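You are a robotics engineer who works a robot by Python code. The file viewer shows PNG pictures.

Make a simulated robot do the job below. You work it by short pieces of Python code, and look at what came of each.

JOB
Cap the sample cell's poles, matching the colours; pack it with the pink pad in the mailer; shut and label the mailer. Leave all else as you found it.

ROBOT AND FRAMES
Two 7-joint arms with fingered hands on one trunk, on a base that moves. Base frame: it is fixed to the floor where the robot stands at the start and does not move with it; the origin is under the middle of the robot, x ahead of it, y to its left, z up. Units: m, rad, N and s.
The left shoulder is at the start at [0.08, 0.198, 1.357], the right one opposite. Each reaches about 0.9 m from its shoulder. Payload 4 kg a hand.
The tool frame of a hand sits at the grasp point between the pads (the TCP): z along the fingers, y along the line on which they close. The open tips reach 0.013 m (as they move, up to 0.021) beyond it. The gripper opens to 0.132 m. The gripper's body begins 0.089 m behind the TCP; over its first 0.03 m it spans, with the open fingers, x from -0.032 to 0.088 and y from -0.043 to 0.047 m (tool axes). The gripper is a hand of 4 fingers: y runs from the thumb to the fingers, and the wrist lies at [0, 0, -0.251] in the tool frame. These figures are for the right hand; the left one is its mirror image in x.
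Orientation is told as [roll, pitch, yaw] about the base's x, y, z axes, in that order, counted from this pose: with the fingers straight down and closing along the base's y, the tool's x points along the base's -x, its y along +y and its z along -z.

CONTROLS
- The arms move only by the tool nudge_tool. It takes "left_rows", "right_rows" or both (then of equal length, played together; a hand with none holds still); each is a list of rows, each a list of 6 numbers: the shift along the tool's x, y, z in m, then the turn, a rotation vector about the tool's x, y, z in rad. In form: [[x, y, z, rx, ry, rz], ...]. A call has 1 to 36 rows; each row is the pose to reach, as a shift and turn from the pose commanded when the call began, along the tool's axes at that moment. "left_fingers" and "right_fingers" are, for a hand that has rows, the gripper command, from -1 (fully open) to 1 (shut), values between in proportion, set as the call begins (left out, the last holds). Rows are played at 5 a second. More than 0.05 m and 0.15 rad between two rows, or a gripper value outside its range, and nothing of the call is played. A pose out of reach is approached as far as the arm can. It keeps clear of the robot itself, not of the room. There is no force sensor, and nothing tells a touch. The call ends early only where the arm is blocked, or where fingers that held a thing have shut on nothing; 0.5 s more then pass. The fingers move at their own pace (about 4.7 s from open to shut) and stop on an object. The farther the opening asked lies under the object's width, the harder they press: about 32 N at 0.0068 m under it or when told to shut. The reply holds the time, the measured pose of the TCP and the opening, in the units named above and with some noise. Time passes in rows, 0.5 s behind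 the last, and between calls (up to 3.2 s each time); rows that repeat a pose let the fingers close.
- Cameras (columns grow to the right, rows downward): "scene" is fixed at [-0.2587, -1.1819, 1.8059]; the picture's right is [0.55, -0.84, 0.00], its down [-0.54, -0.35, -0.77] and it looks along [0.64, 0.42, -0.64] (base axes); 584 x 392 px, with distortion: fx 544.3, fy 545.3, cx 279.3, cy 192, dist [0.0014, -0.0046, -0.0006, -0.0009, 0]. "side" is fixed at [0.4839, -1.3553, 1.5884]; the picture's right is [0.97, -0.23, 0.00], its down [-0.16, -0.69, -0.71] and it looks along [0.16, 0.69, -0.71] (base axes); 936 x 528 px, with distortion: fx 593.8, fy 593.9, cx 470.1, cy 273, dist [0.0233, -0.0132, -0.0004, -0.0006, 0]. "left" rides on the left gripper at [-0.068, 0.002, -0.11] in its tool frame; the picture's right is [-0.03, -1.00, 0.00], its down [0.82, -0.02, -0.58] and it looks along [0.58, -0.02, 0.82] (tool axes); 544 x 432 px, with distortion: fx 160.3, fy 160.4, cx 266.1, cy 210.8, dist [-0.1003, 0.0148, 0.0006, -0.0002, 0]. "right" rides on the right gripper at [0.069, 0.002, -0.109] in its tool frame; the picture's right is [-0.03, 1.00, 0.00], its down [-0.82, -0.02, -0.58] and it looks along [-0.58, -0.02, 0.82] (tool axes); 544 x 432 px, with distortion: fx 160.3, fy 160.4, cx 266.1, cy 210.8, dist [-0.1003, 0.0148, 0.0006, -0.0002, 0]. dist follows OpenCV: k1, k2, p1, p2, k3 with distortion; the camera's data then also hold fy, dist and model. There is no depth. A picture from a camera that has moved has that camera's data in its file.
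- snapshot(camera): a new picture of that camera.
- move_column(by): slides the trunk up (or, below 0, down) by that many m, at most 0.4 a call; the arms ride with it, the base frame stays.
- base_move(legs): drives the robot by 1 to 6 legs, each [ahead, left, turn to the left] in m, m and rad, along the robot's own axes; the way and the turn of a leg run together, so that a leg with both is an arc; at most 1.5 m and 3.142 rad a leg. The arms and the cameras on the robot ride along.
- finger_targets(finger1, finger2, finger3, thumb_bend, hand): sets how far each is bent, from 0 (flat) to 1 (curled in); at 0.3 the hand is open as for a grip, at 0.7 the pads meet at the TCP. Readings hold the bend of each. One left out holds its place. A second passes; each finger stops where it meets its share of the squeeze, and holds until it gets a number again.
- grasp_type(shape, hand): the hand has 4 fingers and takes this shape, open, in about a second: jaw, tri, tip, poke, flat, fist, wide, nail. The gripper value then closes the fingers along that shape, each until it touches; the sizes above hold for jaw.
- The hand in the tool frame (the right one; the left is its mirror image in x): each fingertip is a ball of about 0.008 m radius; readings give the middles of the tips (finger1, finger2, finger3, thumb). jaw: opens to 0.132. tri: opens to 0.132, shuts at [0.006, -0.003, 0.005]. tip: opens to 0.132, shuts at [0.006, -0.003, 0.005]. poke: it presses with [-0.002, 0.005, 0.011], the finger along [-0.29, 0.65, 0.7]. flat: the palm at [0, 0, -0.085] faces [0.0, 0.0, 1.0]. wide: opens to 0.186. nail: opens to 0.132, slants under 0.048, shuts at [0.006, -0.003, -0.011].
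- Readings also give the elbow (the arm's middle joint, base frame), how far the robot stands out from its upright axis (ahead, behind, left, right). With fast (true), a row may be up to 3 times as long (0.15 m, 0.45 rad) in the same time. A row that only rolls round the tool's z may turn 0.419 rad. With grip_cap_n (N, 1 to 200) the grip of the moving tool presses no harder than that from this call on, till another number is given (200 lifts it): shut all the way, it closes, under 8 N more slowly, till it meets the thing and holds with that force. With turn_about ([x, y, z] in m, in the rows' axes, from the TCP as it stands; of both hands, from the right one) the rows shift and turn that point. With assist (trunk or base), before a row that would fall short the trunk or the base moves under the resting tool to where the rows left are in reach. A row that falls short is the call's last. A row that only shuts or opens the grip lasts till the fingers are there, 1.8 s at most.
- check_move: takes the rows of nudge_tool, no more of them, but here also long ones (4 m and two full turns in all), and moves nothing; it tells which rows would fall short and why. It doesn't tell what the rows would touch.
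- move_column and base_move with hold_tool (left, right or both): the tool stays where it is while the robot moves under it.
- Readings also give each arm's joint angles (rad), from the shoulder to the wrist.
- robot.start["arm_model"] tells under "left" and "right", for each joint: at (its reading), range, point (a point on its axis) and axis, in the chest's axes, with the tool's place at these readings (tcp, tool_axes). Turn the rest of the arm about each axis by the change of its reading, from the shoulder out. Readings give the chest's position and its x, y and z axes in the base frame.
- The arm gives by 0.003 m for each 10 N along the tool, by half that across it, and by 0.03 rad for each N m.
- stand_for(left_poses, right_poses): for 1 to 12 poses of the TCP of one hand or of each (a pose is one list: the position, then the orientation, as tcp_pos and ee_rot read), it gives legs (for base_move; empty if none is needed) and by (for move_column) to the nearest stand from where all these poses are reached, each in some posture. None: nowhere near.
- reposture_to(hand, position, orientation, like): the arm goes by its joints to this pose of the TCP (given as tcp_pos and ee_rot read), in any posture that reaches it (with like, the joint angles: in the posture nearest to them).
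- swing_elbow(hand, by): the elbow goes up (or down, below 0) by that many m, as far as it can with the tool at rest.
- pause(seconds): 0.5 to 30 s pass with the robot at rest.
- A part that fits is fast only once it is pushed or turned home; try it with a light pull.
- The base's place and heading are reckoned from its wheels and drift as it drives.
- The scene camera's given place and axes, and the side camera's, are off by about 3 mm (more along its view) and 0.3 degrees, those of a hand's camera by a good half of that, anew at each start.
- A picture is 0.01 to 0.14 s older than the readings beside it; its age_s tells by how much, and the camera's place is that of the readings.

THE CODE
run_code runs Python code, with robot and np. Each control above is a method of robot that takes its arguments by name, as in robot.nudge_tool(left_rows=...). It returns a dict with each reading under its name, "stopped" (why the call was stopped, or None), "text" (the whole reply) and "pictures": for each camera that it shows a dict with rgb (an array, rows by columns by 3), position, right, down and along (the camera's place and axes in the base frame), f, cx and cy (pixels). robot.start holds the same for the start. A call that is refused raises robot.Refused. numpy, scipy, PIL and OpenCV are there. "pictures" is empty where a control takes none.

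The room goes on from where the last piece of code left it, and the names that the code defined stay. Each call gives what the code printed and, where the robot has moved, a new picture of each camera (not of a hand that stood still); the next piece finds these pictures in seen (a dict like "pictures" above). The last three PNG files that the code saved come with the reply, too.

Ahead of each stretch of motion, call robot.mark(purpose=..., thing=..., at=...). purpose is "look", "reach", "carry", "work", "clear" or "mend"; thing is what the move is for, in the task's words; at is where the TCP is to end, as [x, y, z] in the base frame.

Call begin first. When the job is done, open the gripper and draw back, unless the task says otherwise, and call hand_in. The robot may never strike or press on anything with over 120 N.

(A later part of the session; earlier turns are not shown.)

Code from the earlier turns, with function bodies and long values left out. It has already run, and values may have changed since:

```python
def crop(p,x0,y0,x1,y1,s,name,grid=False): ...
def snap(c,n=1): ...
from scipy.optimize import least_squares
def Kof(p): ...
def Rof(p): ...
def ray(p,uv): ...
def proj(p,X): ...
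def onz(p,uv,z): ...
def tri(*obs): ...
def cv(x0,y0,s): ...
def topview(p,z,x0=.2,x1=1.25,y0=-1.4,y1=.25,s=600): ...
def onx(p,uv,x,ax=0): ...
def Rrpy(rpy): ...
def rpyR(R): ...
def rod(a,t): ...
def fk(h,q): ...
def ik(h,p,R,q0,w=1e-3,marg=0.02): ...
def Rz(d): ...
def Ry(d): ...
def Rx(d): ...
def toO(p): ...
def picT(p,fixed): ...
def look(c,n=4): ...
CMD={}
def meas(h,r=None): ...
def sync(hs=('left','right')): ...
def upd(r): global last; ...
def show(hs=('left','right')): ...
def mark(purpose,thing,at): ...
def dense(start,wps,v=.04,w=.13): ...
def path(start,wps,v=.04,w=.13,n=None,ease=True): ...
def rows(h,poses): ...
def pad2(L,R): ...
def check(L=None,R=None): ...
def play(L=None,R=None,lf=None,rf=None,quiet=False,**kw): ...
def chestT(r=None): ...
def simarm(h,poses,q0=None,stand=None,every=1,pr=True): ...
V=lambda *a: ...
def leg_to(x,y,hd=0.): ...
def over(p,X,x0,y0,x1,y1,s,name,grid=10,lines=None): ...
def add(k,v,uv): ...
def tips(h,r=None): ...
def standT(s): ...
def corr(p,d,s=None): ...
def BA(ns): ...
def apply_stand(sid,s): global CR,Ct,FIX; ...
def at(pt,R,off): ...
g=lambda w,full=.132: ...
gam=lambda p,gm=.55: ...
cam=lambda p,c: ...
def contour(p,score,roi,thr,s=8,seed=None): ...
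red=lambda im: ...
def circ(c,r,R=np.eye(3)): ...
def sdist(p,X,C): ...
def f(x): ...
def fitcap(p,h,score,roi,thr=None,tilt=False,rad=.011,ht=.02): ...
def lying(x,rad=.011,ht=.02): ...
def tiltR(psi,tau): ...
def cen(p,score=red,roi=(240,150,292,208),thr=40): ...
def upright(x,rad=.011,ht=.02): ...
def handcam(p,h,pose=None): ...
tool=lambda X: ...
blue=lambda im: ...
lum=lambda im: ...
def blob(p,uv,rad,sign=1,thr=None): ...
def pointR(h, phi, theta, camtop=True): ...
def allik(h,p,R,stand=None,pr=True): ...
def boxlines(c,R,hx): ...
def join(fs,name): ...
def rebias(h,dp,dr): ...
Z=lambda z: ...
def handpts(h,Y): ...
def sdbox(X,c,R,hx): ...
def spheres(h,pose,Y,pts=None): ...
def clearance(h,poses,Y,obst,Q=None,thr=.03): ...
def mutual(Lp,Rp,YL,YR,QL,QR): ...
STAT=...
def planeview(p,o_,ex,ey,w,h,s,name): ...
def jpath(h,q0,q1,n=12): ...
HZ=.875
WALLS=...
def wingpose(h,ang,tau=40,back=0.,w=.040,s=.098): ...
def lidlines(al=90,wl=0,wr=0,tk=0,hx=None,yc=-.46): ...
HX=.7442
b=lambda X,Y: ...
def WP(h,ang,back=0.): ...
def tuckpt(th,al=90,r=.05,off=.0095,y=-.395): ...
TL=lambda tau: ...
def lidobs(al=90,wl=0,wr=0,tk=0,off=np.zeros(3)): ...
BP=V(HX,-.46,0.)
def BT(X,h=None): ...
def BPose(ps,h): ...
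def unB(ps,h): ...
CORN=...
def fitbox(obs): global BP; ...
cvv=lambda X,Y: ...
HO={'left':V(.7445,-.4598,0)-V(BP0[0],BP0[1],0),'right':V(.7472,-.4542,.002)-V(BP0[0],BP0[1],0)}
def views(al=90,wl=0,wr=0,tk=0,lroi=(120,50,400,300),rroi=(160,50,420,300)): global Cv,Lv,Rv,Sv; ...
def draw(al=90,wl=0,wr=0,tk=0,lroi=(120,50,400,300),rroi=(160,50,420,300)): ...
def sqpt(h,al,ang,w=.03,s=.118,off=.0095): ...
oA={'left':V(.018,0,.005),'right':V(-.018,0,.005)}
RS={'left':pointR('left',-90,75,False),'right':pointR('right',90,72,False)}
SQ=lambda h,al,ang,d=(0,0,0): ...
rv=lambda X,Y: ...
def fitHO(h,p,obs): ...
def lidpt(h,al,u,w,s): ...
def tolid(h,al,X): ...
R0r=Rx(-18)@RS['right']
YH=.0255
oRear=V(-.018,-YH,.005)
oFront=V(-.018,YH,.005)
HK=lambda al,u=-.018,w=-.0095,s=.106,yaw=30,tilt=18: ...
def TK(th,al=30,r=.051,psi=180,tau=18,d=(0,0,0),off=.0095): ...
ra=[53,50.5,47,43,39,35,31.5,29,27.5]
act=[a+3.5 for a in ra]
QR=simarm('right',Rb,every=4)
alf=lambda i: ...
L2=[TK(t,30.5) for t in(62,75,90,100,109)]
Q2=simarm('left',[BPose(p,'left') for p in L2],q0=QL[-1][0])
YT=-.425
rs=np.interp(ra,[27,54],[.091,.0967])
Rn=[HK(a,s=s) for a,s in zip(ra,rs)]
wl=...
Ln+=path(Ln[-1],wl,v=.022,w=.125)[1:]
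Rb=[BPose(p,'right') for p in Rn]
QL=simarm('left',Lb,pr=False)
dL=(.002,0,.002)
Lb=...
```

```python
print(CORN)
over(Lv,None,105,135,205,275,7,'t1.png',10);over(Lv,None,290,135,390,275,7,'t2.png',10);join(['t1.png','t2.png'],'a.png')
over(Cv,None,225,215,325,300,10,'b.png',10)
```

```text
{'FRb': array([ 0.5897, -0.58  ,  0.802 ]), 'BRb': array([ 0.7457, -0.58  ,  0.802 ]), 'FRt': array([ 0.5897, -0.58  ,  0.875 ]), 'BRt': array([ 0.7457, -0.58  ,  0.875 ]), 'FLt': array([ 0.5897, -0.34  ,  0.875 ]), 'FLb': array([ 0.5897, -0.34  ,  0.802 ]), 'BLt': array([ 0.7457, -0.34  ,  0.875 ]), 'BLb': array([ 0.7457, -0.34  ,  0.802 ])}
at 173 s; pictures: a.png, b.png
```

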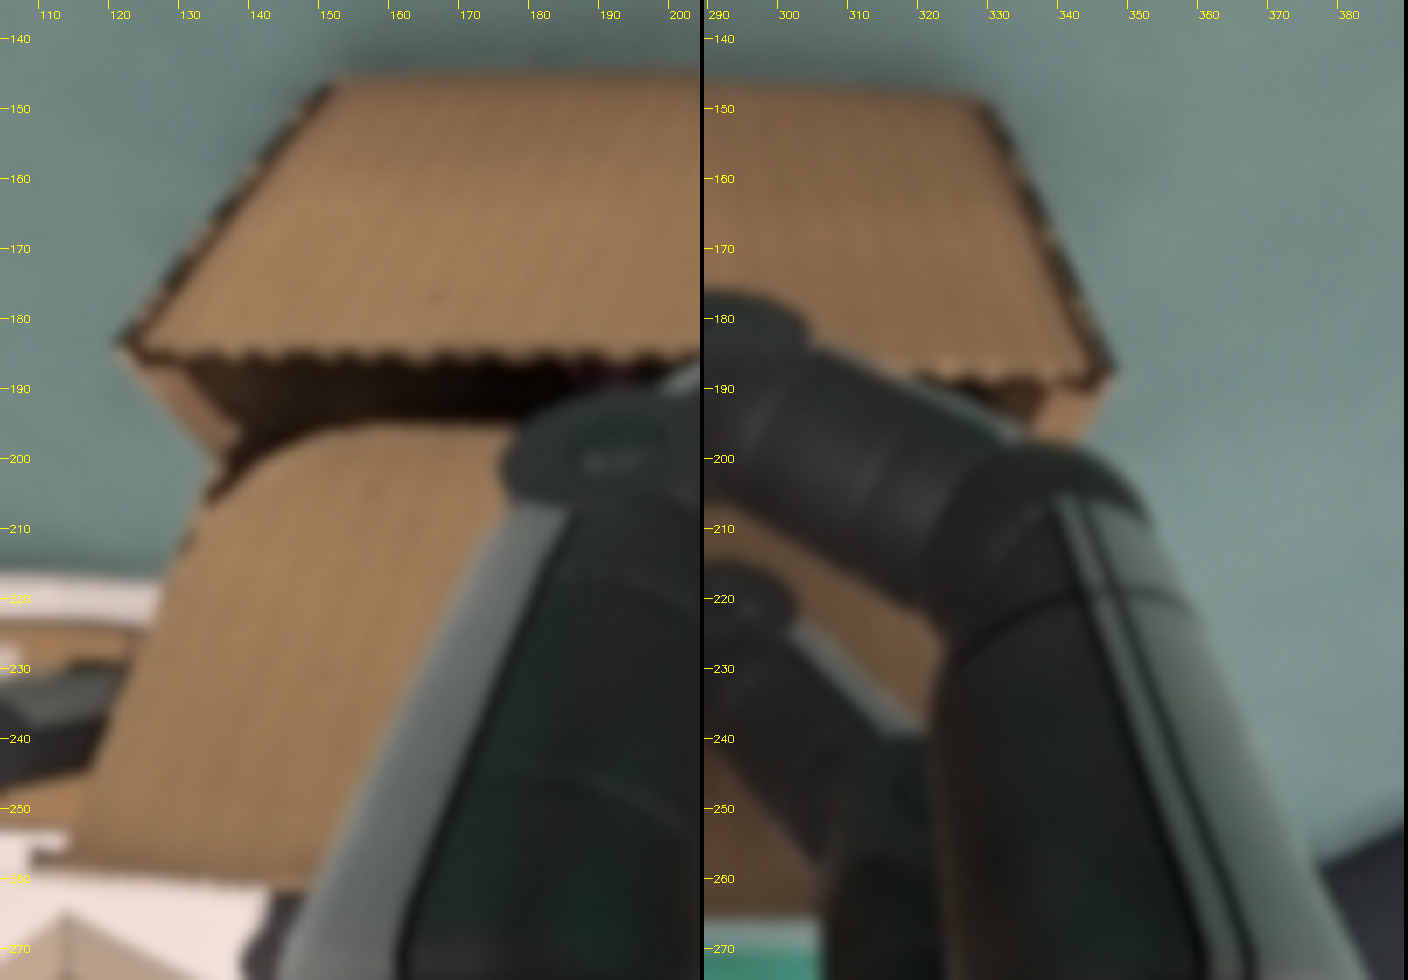

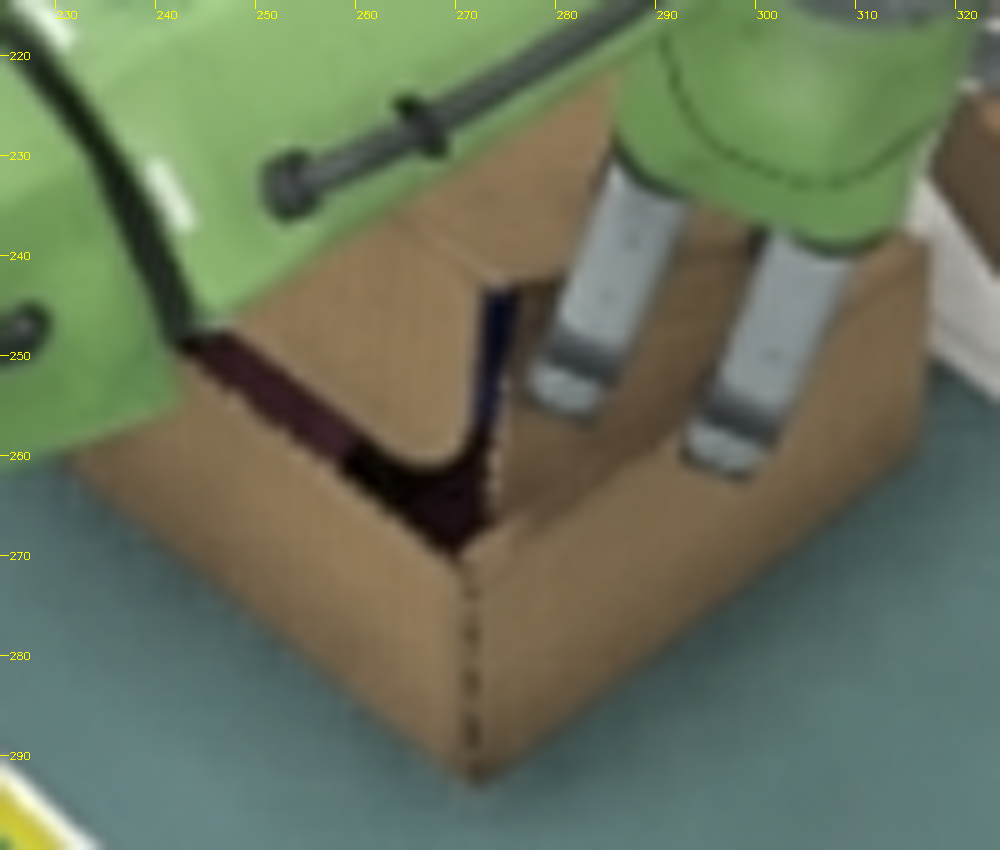

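```python
obs=[('FRt',(120.7,183.3)),('FLt',(348.5,187.5)),('FRb',(150.7,145.8)),('FLb',(330.3,148.3))]
def f(x):
    return np.concatenate([proj(Lv,BT(CORN[k]+V(0,0,x[4] if k[2]=='t' else 0)+V(-(CORN[k][1]+.46)*x[3],0,0),'left')+x[:3])-uv for k,uv in obs])
s=least_squares(f,np.zeros(5),x_scale=.001); print(s.x.round(4),s.fun.round(1)); dx=s.x
for al in(28,29,30):
    print(al,'crease',proj(Lv,BT(tuckpt(55,al,0,.0015,-.43),'left')+dx[:3]).round(1))
    for th in(103,106,109): print('   ',th,proj(Lv,BT(tuckpt(th,al,.067,.0015,-.53),'left')+dx[:3]).round(1),(tuckpt(th,al,.067,.0015,-.53)-V(.5927,0,HZ)).round(4))
ball=CMD['left'][0]+CMD['left'][1]@oA['left']; bb=(ball-dx[:3]-HO['left']-V(BP[0],BP[1],0))@Rz(BP[2])+V(HX,-.46,0); print('ball box frame',bb)
from scipy.optimize import brentq
for add in(0,.002):
  for al in(29,26,24,22,20,18):
    def gg(th):
        a=tuckpt(th,al,0,.0095,bb[1]); b=tuckpt(th,al,.05,.0095,bb[1]); d=(b-a)/.05; v=bb+V(add,0,0)-a; return d[0]*v[2]-d[2]*v[0]
    th=brentq(gg,70,150); print(add,al,round(th,1),(tuckpt(th,al,.067,.0015)-V(.5927,0,HZ))[[0,2]].round(4))
```

```text
[ 0.0037 -0.0005  0.0008 -0.002  -0.0003] [-0.   0.2 -0.4  0.   0.  -0.2  0.5 -0.1]
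28 crease [258.2 263.8]
    103 [163.  190.5] [ 0.0012 -0.53    0.0056]
    106 [164.9 192.1] [ 0.0045 -0.53    0.0047]
    109 [166.6 193.8] [ 0.008 -0.53   0.004]
29 crease [258.1 267. ]
    103 [162.1 192.5] [ 0.0013 -0.53    0.0082]
    106 [164. 194.] [ 0.0046 -0.53    0.0073]
    109 [165.8 195.7] [ 0.0081 -0.53    0.0065]
30 crease [258.  270.1]
    103 [161.2 194.5] [ 0.0014 -0.53    0.0109]
    106 [163.1 196. ] [ 0.0048 -0.53    0.0099]
    109 [164.9 197.5] [ 0.0082 -0.53    0.009 ]
ball box frame [ 0.5954 -0.4243  0.9072]
0 29 106.7 [0.0054 0.0071]
0 26 107.0 [ 0.0056 -0.0006]
0 24 107.7 [ 0.0066 -0.0058]
0 22 109.2 [ 0.0086 -0.011 ]
0 20 112.2 [ 0.0126 -0.016 ]
0 18 118.5 [ 0.0206 -0.0201]
0.002 29 109.3 [0.0084 0.0064]
0.002 26 110.3 [ 0.0094 -0.0012]
0.002 24 111.6 [ 0.0111 -0.0063]
0.002 22 114.1 [ 0.0143 -0.0112]
0.002 20 118.6 [ 0.02   -0.0155]
0.002 18 127.9 [ 0.0312 -0.0175]
at 173 s; pictures: none, as the robot has not moved
```

```python
def HK2(al,s,yaw,tilt,pit,u=-.018,w=-.0095): return at(lidpt('right',al,u,w,s),Ry(pit)@Rx(tilt)@Rz(yaw)@R0r,oRear)
ra=[26.7,25,23,21,19,16.5,13.5,10.5,7.5,4.5,2,0,-1.2,-1.8]
fr=np.interp(ra,[3,27.5],[1,0])
Rn=[HK2(a,.091-.002*f_,30+9*min(1,1.6*f_),18-20*f_,4*f_,u=-.018-.003*f_) for a,f_ in zip(ra,fr)]
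Rb=[BPose(p,'right') for p in Rn]
p0,Rl=CMD['left']
bk=[0,0,0,.001,.004,.011,.02,.029,.036,.04,.042]
Lb=[(p0+V(-b,0,b*.35),Rl) for b in bk]
QR=simarm('right',Rb,every=3); QL=simarm('left',Lb,every=10)
for i in range(0,len(ra),2):
    p=Rn[i]; print(ra[i],tolid('right',ra[i],p[0]+p[1]@oFront).round(4),end=' '); clearance('right',[p],YH,{**STAT,**WALLS,**lidobs(max(ra[i],0),92,92,100)},QR[i:i+1],.015)
mutual(Lb,Rb,.0063,YH,QL,QR); r=check(Lb,Rb)
```

```text
0 e0.000 [ 0.17 -0.47  1.29  0.98  2.56  2.37 -1.55] elb [ 0.37 -0.61  1.13] wr [ 0.67 -0.66  1.16]
3 e0.000 [ 0.12 -0.48  1.31  0.97  2.49  2.35 -1.57] elb [ 0.36 -0.6   1.13] wr [ 0.67 -0.64  1.16]
6 e0.000 [ 0.04 -0.48  1.31  0.95  2.4   2.32 -1.59] elb [ 0.36 -0.6   1.13] wr [ 0.67 -0.61  1.16]
9 e0.000 [-0.05 -0.47  1.31  0.93  2.29  2.3  -1.53] elb [ 0.37 -0.59  1.13] wr [ 0.67 -0.58  1.15]
12 e0.000 [-0.06 -0.47  1.28  0.92  2.28  2.28 -1.51] elb [ 0.37 -0.59  1.13] wr [ 0.67 -0.57  1.14]
13 e0.000 [-0.06 -0.47  1.28  0.92  2.28  2.28 -1.5 ] elb [ 0.37 -0.59  1.13] wr [ 0.67 -0.57  1.14]
0 e0.000 [-0.85 -0.47  0.85  1.55  2.15  2.14  1.67] elb [ 0.31 -0.21  1.07] wr [ 0.5  -0.44  1.15]
10 e0.000 [-0.96 -0.58  0.91  1.63  2.07  2.23  1.7 ] elb [ 0.29 -0.2   1.08] wr [ 0.46 -0.44  1.16]
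26.7 [0.0066 0.0171 0.1268] right {'lid': (0.0, 0, 'tip'), 'tuck': (0.0111, 0, 'tip'), 'wingR': (-0.0023, 0, 'tip')}
23 [0.0081 0.0131 0.1278] right {'lid': (-0.0, 0, 'tip'), 'tuck': (0.0122, 0, 'tip'), 'wingR': (-0.0009, 0, 'tip')}
19 [0.0097 0.0085 0.1284] right {'lid': (-0.0, 0, 'tip'), 'tuck': (0.0137, 0, 'tip'), 'wingR': (0.0005, 0, 'tip')}
13.5 [0.0116 0.0018 0.1285] right {'lid': (0.0, 0, 'tip'), 'wingR': (0.0022, 0, 'tip')}
7.5 [ 0.0116 -0.0056  0.1288] right {'wR': (0.0115, 0, 'tip'), 'lid': (-0.0, 0, 'tip'), 'wingR': (0.0036, 0, 'tip')}
2 [ 0.0111 -0.012   0.1286] right {'wR': (0.0045, 0, 'tip'), 'lid': (0.0, 0, 'tip'), 'wingR': (0.0032, 0, 'tip')}
-1.2 [ 0.0111 -0.0142  0.1284] right {'wR': (-0.0005, 0, 'tip'), 'lid': (-0.0019, 0, 'tip'), 'wingR': (0.0009, 0, 'tip')}
mutual (0.048, 13, 'wrist', 'forearm')
14 rows: every row is in reach
left fingertips at the last pose, as now bent (base frame): [[0.394, -0.554, 0.91], [0.427, -0.561, 0.922], [0.43, -0.548, 0.922], [0.397, -0.541, 0.91]]
right fingertips at the last pose, as now bent (base frame): [[0.474, -0.75, 0.886], [0.456, -0.719, 0.886], [0.501, -0.695, 0.882], [0.518, -0.728, 0.882]]
at 173 s; pictures: scene, side
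```

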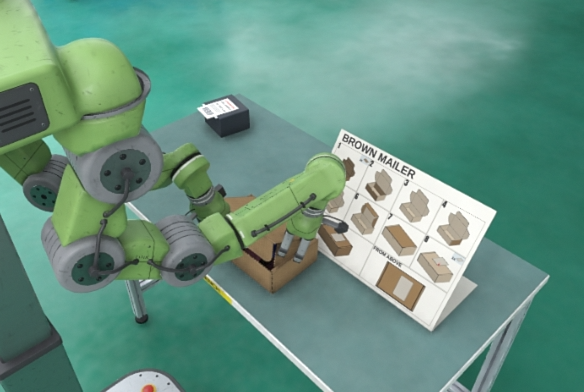

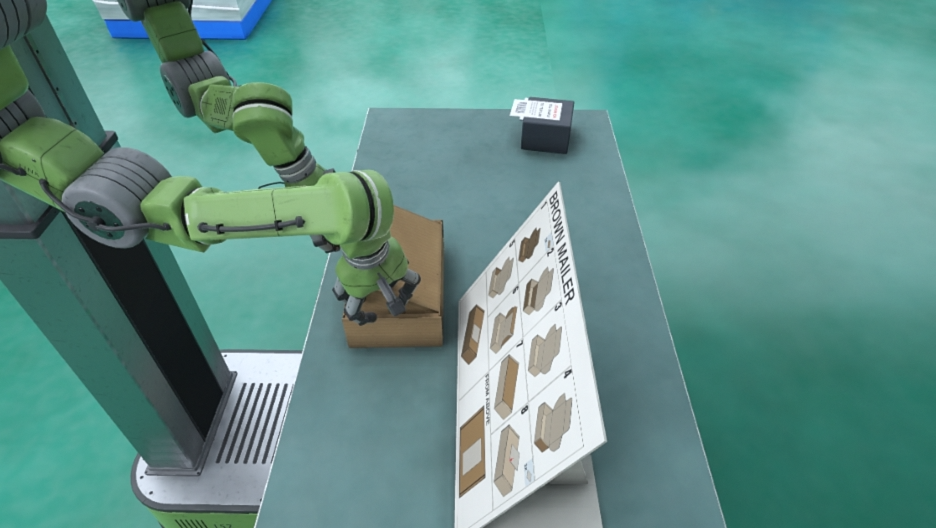

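```python
Rn=[HK2(a,.091-.002*f_,30+9*min(1,1.6*f_),18-23*f_,4*f_,u=-.018-.003*f_) for a,f_ in zip(ra,fr)]
Rb=[BPose(p,'right') for p in Rn]
Lb=[(p0+V(-b,b*b*12,b*.35),Rl) for b in bk]
mark('work','mailer',Rb[-1][0])
r=play(Lb,Rb,grip_cap_n=30)
print(tips('right')); views(0,90,90,90,lroi=(110,100,410,320),rroi=(150,80,380,320))
```

```text
t 176.8 stopped None
left [ 0.5386 -0.4109  0.9197] rpy [  -0.3   18.2 -177.2] err [-0.0002  0.0017 -0.0013] [ 0.3 -0.2 -0.1] w 0.0001 q [-0.92 -0.64  0.9   1.7   2.09  2.21  1.68] elb [ 0.28  -0.179  1.076]
right [ 0.6567 -0.5794  0.8934] rpy [  6.2   1.3 132.6] err [0.0018 0.0004 0.001 ] [0.1 0.  0.3] w 0.034 q [-0.09 -0.47  1.29  0.92  2.23  2.28 -1.49] elb [ 0.366 -0.587  1.126]
[[ 0.6504 -0.6096  0.8917]
 [ 0.6262 -0.5832  0.8898]
 [ 0.6612 -0.55    0.885 ]
 [ 0.6873 -0.5771  0.8861]]
at 177 s; pictures: scene, right, left, side, a.png, b.png
```

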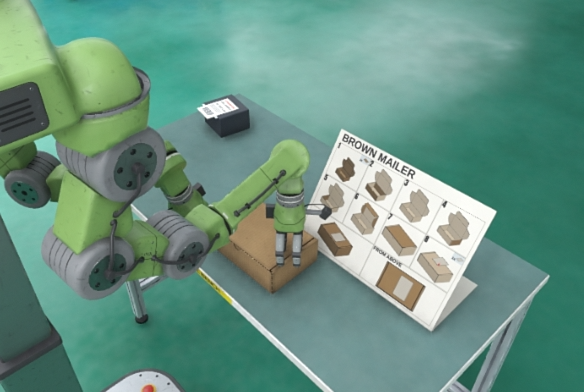

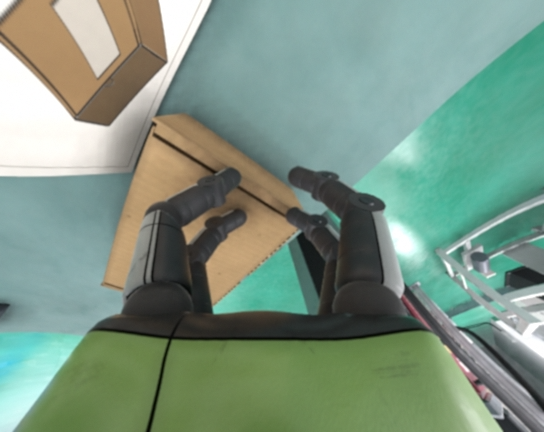

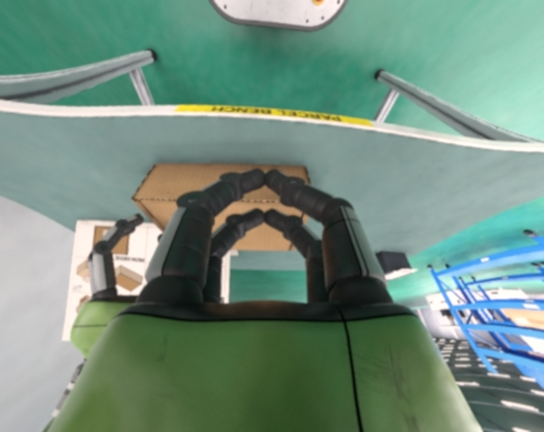

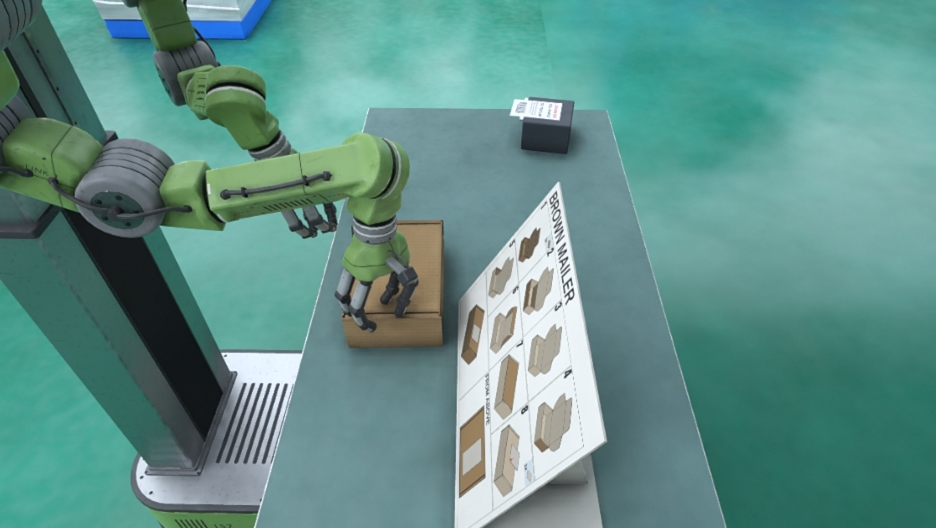

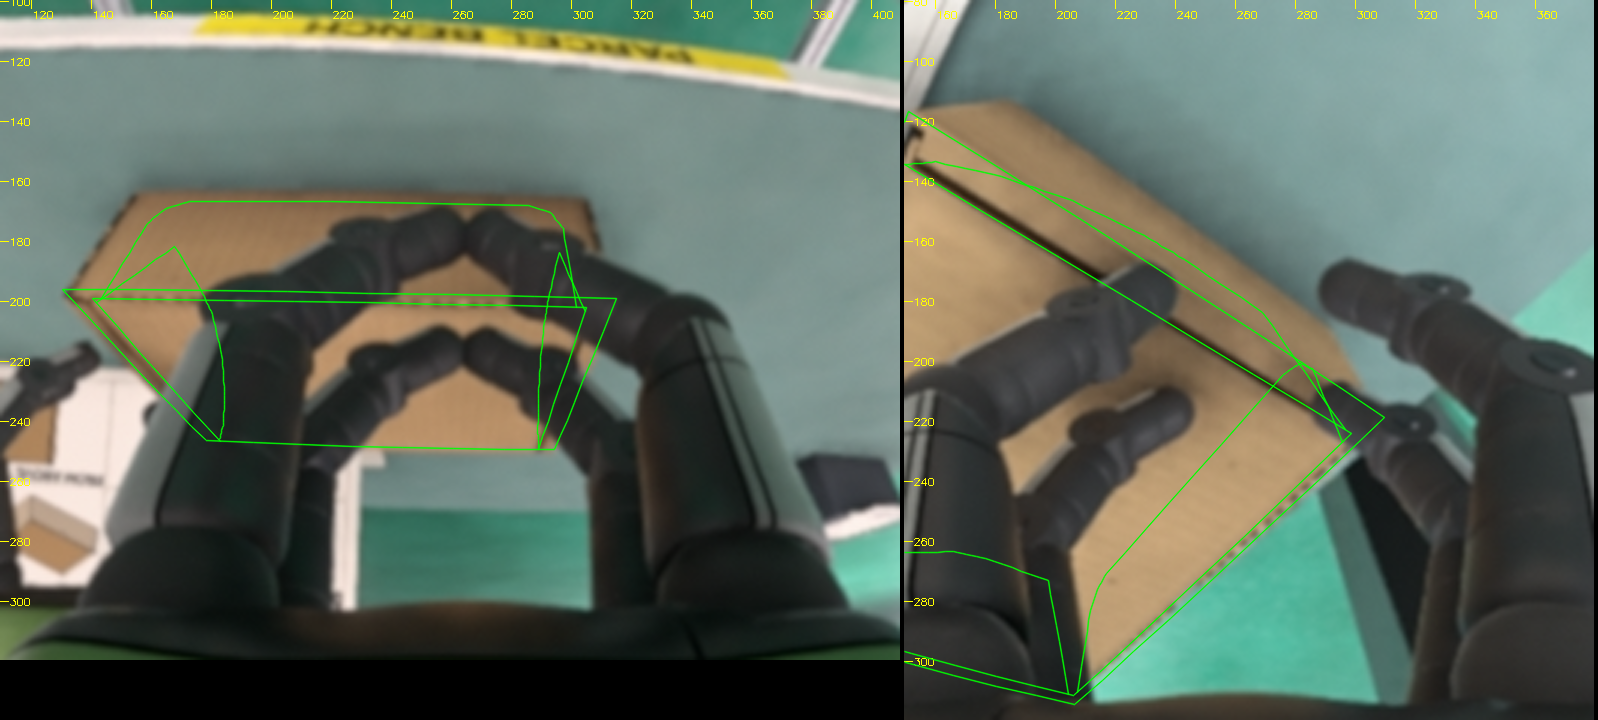

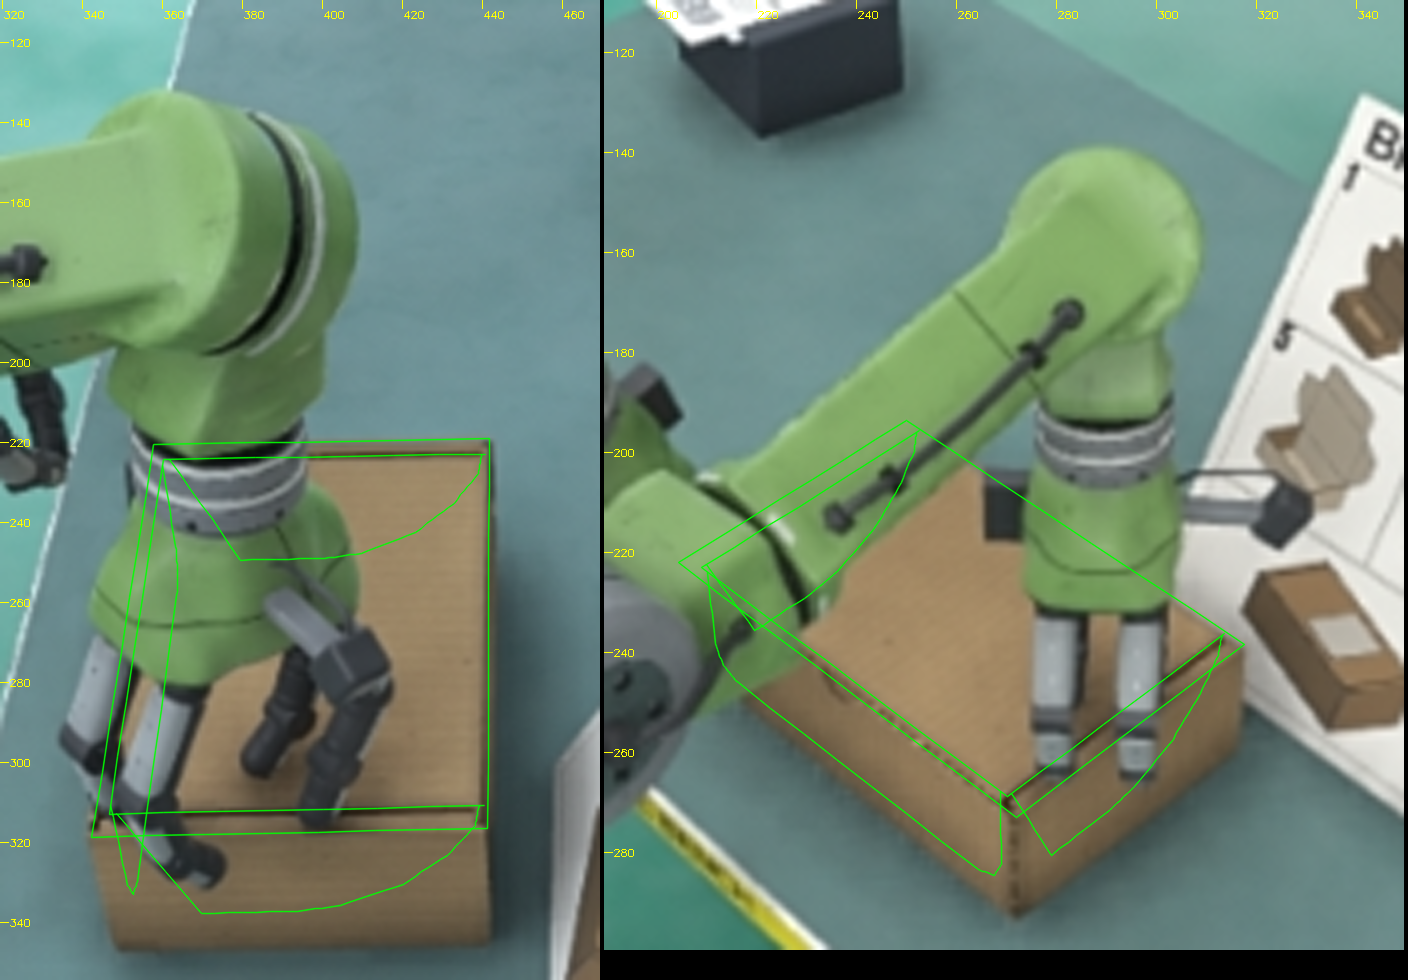

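```python
print([(np.round(j['range'],2)) for j in robot.start['arm_model']['left']['joints']] if 'joints' in robot.start['arm_model']['left'] else robot.start['arm_model']['left'])
def flatR(phi,theta,sy=1):
    z=V(np.cos(np.radians(theta)),0,-np.sin(np.radians(theta))); up=V(np.sin(np.radians(theta)),0,np.cos(np.radians(theta)))*sy
    return Rz(phi)@np.c_[np.cross(up,z),up,z]
c0,Rc0=chestT(); print(c0)
G=V(.891,.0715,.876); Pl=V(.622,-.484,.905)
for st in((c0[0],c0[1],c0[2]),(c0[0],c0[1],c0[2]-.1),(c0[0],c0[1],c0[2]-.2),(c0[0],c0[1]+.15,c0[2]-.1),(c0[0]-.08,c0[1]+.15,c0[2]-.1)):
    for sy in(1,-1):
        print('stand',np.round(st,3),'sy',sy,'grasp'); allik('left',G,flatR(-10,8,sy),st); print('  place'); allik('left',Pl,flatR(3,17,sy),st)
```

```text
{'at': [-0.66532, -0.29583, 1.15279, 1.20079, 1.85598, 2.8503, -2.19091], 'range': [[-1.8675, 1.8675], [-1.15192, 2.16421], [-0.45379, 1.65806], [0.03491, 2.56563], [-2.86234, 2.86234], [-2.86234, 2.86234], [-3.00197, 3.00197]], 'point': [[0.0782, 0.199, 0.1001], [0.0783, 0.1989, 0.0], [0.04, 0.2289, -0.1607], [0.1585, 0.1359, -0.2432], [0.2397, 0.0722, -0.2291], [0.3838, -0.0409, -0.1317], [0.3839, -0.0409, -0.2017]], 'axis': [[-0.0012, 0.001, 1.0], [-0.6174, -0.7867, 0.0], [-0.6174, -0.7867, 0.0], [-0.6174, -0.7867, 0.0], [-0.6946, 0.5451, -0.4694], [-0.5039, 0.7051, 0.4989], [-0.0012, 0.0009, 1.0]], 'slides': [False, False, False, False, False, False, False], 'tcp': [0.3841, -0.0411, -0.3831], 'tool_axes': [[-1.0, -0.0001, -0.0012], [-0.0001, 1.0, -0.0009], [0.0012, -0.0009, -1.0]], 'A': array([[-0.0012,  0.001 ,  1.    ],
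       [-0.6174, -0.7867,  0.    ],
       [-0.6174, -0.7867,  0.    ],
       [-0.6174, -0.7867,  0.    ],
       [-0.6946,  0.5451, -0.4694],
       [-0.5039,  0.7051,  0.4989],
       [-0.0012,  0.0009,  1.    ]]), 'P': array([[ 0.0782,  0.199 ,  0.1001],
       [ 0.0783,  0.1989,  0.    ],
       [ 0.04  ,  0.2289, -0.1607],
       [ 0.1585,  0.1359, -0.2432],
       [ 0.2397,  0.0722, -0.2291],
       [ 0.3838, -0.0409, -0.1317],
       [ 0.3839, -0.0409, -0.2017]]), 'rg': array([[-1.8675,  1.8675],
       [-1.1519,  2.1642],
       [-0.4538,  1.6581],
       [ 0.0349,  2.5656],
       [-2.8623,  2.8623],
       [-2.8623,  2.8623],
       [-3.002 ,  3.002 ]])}
[ 0.2152 -0.3967  1.3645]
stand [ 0.215 -0.397  1.364] sy 1 grasp
   none
  place
   [-1.28 -0.31  0.48  1.3  -0.82 -1.57  2.06] elb [ 0.3  -0.21  1.05]
   [-1.28 -0.31  0.48  1.3   1.39  1.57 -2.  ] elb [ 0.3  -0.21  1.05]
stand [ 0.215 -0.397  1.364] sy -1 grasp
   none
  place
   [-1.28 -0.31  0.48  1.3  -0.83 -1.57 -1.08] elb [ 0.3  -0.21  1.05]
   [-1.28 -0.31  0.48  1.3   1.39  1.57  1.14] elb [ 0.3  -0.21  1.05]
stand [ 0.215 -0.397  1.264] sy 1 grasp
   [ 0.73  0.28  0.32  0.83 -1.93  1.04  1.24] elb [ 0.42 -0.08  0.99]
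   [ 0.73  0.28  0.33  0.83  1.77 -1.04 -1.35] elb [ 0.42 -0.08  0.99]
  place
   [-1.28 -0.4   0.6   1.57 -0.71 -1.69  1.82] elb [ 0.3  -0.2   0.95]
   [-1.28 -0.4   0.6   1.57  1.4   1.69 -2.35] elb [ 0.3  -0.2   0.95]
stand [ 0.215 -0.397  1.264] sy -1 grasp
   [ 0.73  0.28  0.33  0.83 -1.93  1.04 -1.91] elb [ 0.42 -0.08  0.99]
   [ 0.73  0.29  0.32  0.83  1.77 -1.04  1.8 ] elb [ 0.42 -0.08  0.99]
  place
   [-1.28 -0.4   0.6   1.57 -0.71 -1.69 -1.32] elb [ 0.3  -0.2   0.95]
   [-1.28 -0.4   0.6   1.56  1.4   1.69  0.79] elb [ 0.3  -0.2   0.95]
stand [ 0.215 -0.397  1.164] sy 1 grasp
   [ 0.73  0.18  0.51  1.06 -2.18  1.12  1.6 ] elb [ 0.42 -0.09  0.89]
   [ 0.73  0.18  0.5   1.06  1.56 -1.12 -0.94] elb [ 0.42 -0.09  0.89]
  place
   [-1.28 -0.38  0.71  1.75 -0.62 -1.84  1.6 ] elb [ 0.3  -0.22  0.86]
   [-1.28 -0.38  0.71  1.75  1.36  1.84 -2.71] elb [ 0.3  -0.22  0.86]
stand [ 0.215 -0.397  1.164] sy -1 grasp
   [ 0.73  0.18  0.51  1.06 -2.18  1.12 -1.55] elb [ 0.42 -0.09  0.89]
   [ 0.73  0.18  0.51  1.06  1.56 -1.12  2.2 ] elb [ 0.42 -0.09  0.89]
  place
   [-1.28 -0.38  0.71  1.75 -0.62 -1.84 -1.54] elb [ 0.3  -0.22  0.86]
   [-1.28 -0.38  0.71  1.75  1.36  1.84  0.44] elb [ 0.3  -0.22  0.86]
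stand [ 0.215 -0.247  1.264] sy 1 grasp
   [ 0.43 -0.08  0.47  1.15 -1.96  0.71  1.54] elb [ 0.37 -0.01  0.96]
   [ 0.43 -0.08  0.47  1.15  1.55 -0.72 -1.24] elb [ 0.37 -0.01  0.96]
  place
   [-1.38  0.14  0.48  1.06 -0.71 -1.77  1.98] elb [ 0.32 -0.2   0.98]
   [-1.38  0.14  0.48  1.06  1.34  1.77 -2.26] elb [ 0.32 -0.2   0.98]
stand [ 0.215 -0.247  1.264] sy -1 grasp
   [ 0.43 -0.08  0.47  1.15 -1.96  0.71 -1.61] elb [ 0.37 -0.01  0.96]
   [ 0.43 -0.08  0.47  1.15  1.55 -0.72  1.91] elb [ 0.37 -0.01  0.96]
  place
   [-1.38  0.14  0.48  1.06 -0.71 -1.77 -1.17] elb [ 0.32 -0.2   0.98]
   [-1.38  0.14  0.48  1.06  1.34  1.77  0.88] elb [ 0.32 -0.19  0.98]
stand [ 0.135 -0.247  1.264] sy 1 grasp
   [ 0.36  0.24  0.35  0.87 -1.81  0.62  1.43] elb [0.37 0.01 0.98]
   [ 0.36  0.24  0.35  0.87  1.65 -0.62 -1.4 ] elb [0.37 0.01 0.98]
  place
   [-1.21  0.24  0.44  0.97 -0.78 -1.55  1.86] elb [ 0.27 -0.21  0.99]
   [-1.21  0.23  0.44  0.97  1.45  1.55 -2.19] elb [ 0.27 -0.21  0.99]
stand [ 0.135 -0.247  1.264] sy -1 grasp
   [ 0.36  0.24  0.35  0.87 -1.81  0.62 -1.72] elb [0.37 0.01 0.98]
   [ 0.36  0.24  0.35  0.87  1.65 -0.62  1.74] elb [0.37 0.01 0.98]
  place
   [-1.21  0.23  0.44  0.97 -0.78 -1.55 -1.28] elb [ 0.27 -0.21  0.99]
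   [-1.21  0.23  0.44  0.97  1.45  1.55  0.95] elb [ 0.27 -0.21  0.99]
at 177 s; pictures: none, as the robot has not moved
```

```python
print(STAT['printer'])
Rpark=(V(.68,-.625,1.035),Ry(-12)@Rz(93)@R0r)
Rb=path(CMD['right'],[(CMD['right'][0]+V(0,-.002,.025),CMD['right'][1]),Rpark],v=.025,w=.12)
QR=simarm('right',Rb,every=3); clearance('right',Rb,YH,STAT,QR,.1)
Rg=flatR(-10,8,-1)
for dz in(.07,.09):
    st=(c0[0],c0[1],1.357-dz)
    print(dz); allik('left',G,Rg,st); allik('left',G-.065*Rg[:,2],Rg,st)
```

```text
(array([0.967, 0.058, 0.838]), array([[ 0.9848,  0.1736,  0.    ],
       [-0.1736,  0.9848, -0.    ],
       [-0.    ,  0.    ,  1.    ]]), array([0.054, 0.059, 0.037]))
0 e0.000 [-0.09 -0.48  1.32  0.91  2.2   2.32 -1.51] elb [ 0.37 -0.59  1.13] wr [ 0.67 -0.56  1.15]
3 e0.000 [-0.07 -0.62  1.53  0.96  2.16  2.36 -1.81] elb [ 0.35 -0.59  1.15] wr [ 0.65 -0.57  1.21]
6 e0.000 [-0.01 -0.71  1.64  1.05  2.19  2.36 -2.2 ] elb [ 0.34 -0.59  1.17] wr [ 0.64 -0.59  1.25]
9 e0.000 [ 0.09 -0.7   1.64  1.12  2.26  2.37 -2.56] elb [ 0.34 -0.6   1.17] wr [ 0.63 -0.62  1.28]
10 e0.000 [ 0.1  -0.69  1.64  1.12  2.28  2.37 -2.6 ] elb [ 0.34 -0.6   1.17] wr [ 0.63 -0.62  1.28]
right {'table': (0.0863, 0, 'tip')}
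0.07
   [ 0.73  0.33  0.27  0.76 -1.86  1.04 -2.01] elb [ 0.43 -0.08  1.01]
   [ 0.73  0.34  0.27  0.76  1.84 -1.04  1.69] elb [ 0.43 -0.08  1.01]
   [ 0.84  0.13  0.38  0.94 -1.99  1.18 -1.95] elb [ 0.38 -0.1   0.99]
   [ 0.84  0.13  0.38  0.94  1.8  -1.18  1.84] elb [ 0.38 -0.1   0.99]
0.09
   [ 0.73  0.29  0.32  0.82 -1.92  1.04 -1.92] elb [ 0.42 -0.08  0.99]
   [ 0.73  0.29  0.32  0.82  1.78 -1.04  1.78] elb [ 0.42 -0.08  0.99]
   [ 0.84  0.1   0.42  1.   -2.03  1.19 -1.87] elb [ 0.38 -0.1   0.97]
   [ 0.84  0.1   0.42  1.    1.76 -1.19  1.92] elb [ 0.38 -0.1   0.97]
at 177 s; pictures: none, as the robot has not moved
```

```python
Lv0=Lv; Sv0=Sv; Cv0=Cv
Rpark=(V(.685,-.63,1.02),Ry(-12)@Rz(93)@R0r)
Rb=path(CMD['right'],[(CMD['right'][0]+V(0,-.002,.025),CMD['right'][1]),Rpark],v=.025,w=.12)
mark('clear','mailer',Rpark[0])
r=play(None,Rb)
views(0,90,90,90,lroi=(110,100,410,320),rroi=(200,60,440,300))
over(Lv0,None,120,155,320,260,6,'t1.png',10);over(Lv,None,120,155,320,260,6,'t2.png',10)
from PIL import Image
a_,b_=Image.open('t1.png'),Image.open('t2.png'); im=Image.new('RGB',(a_.width,a_.height*2)); im.paste(a_,(0,0)); im.paste(b_,(0,a_.height))
Image.open('a.png').save('a.png');Image.open('b.png').save('b.png'); im.save('c.png')
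```

```text
t 179.5 stopped None
right [ 0.6872 -0.6296  1.0184] rpy [   0.3   11.8 -176.8] err [ 0.0022  0.0004 -0.0016] [0.3 0.2 0.2] w 0.0349 q [ 0.11 -0.61  1.5   1.19  2.26  2.4  -2.63] elb [ 0.354 -0.602  1.145]
at 180 s; pictures: scene, right, side, a.png, b.png, c.png
```

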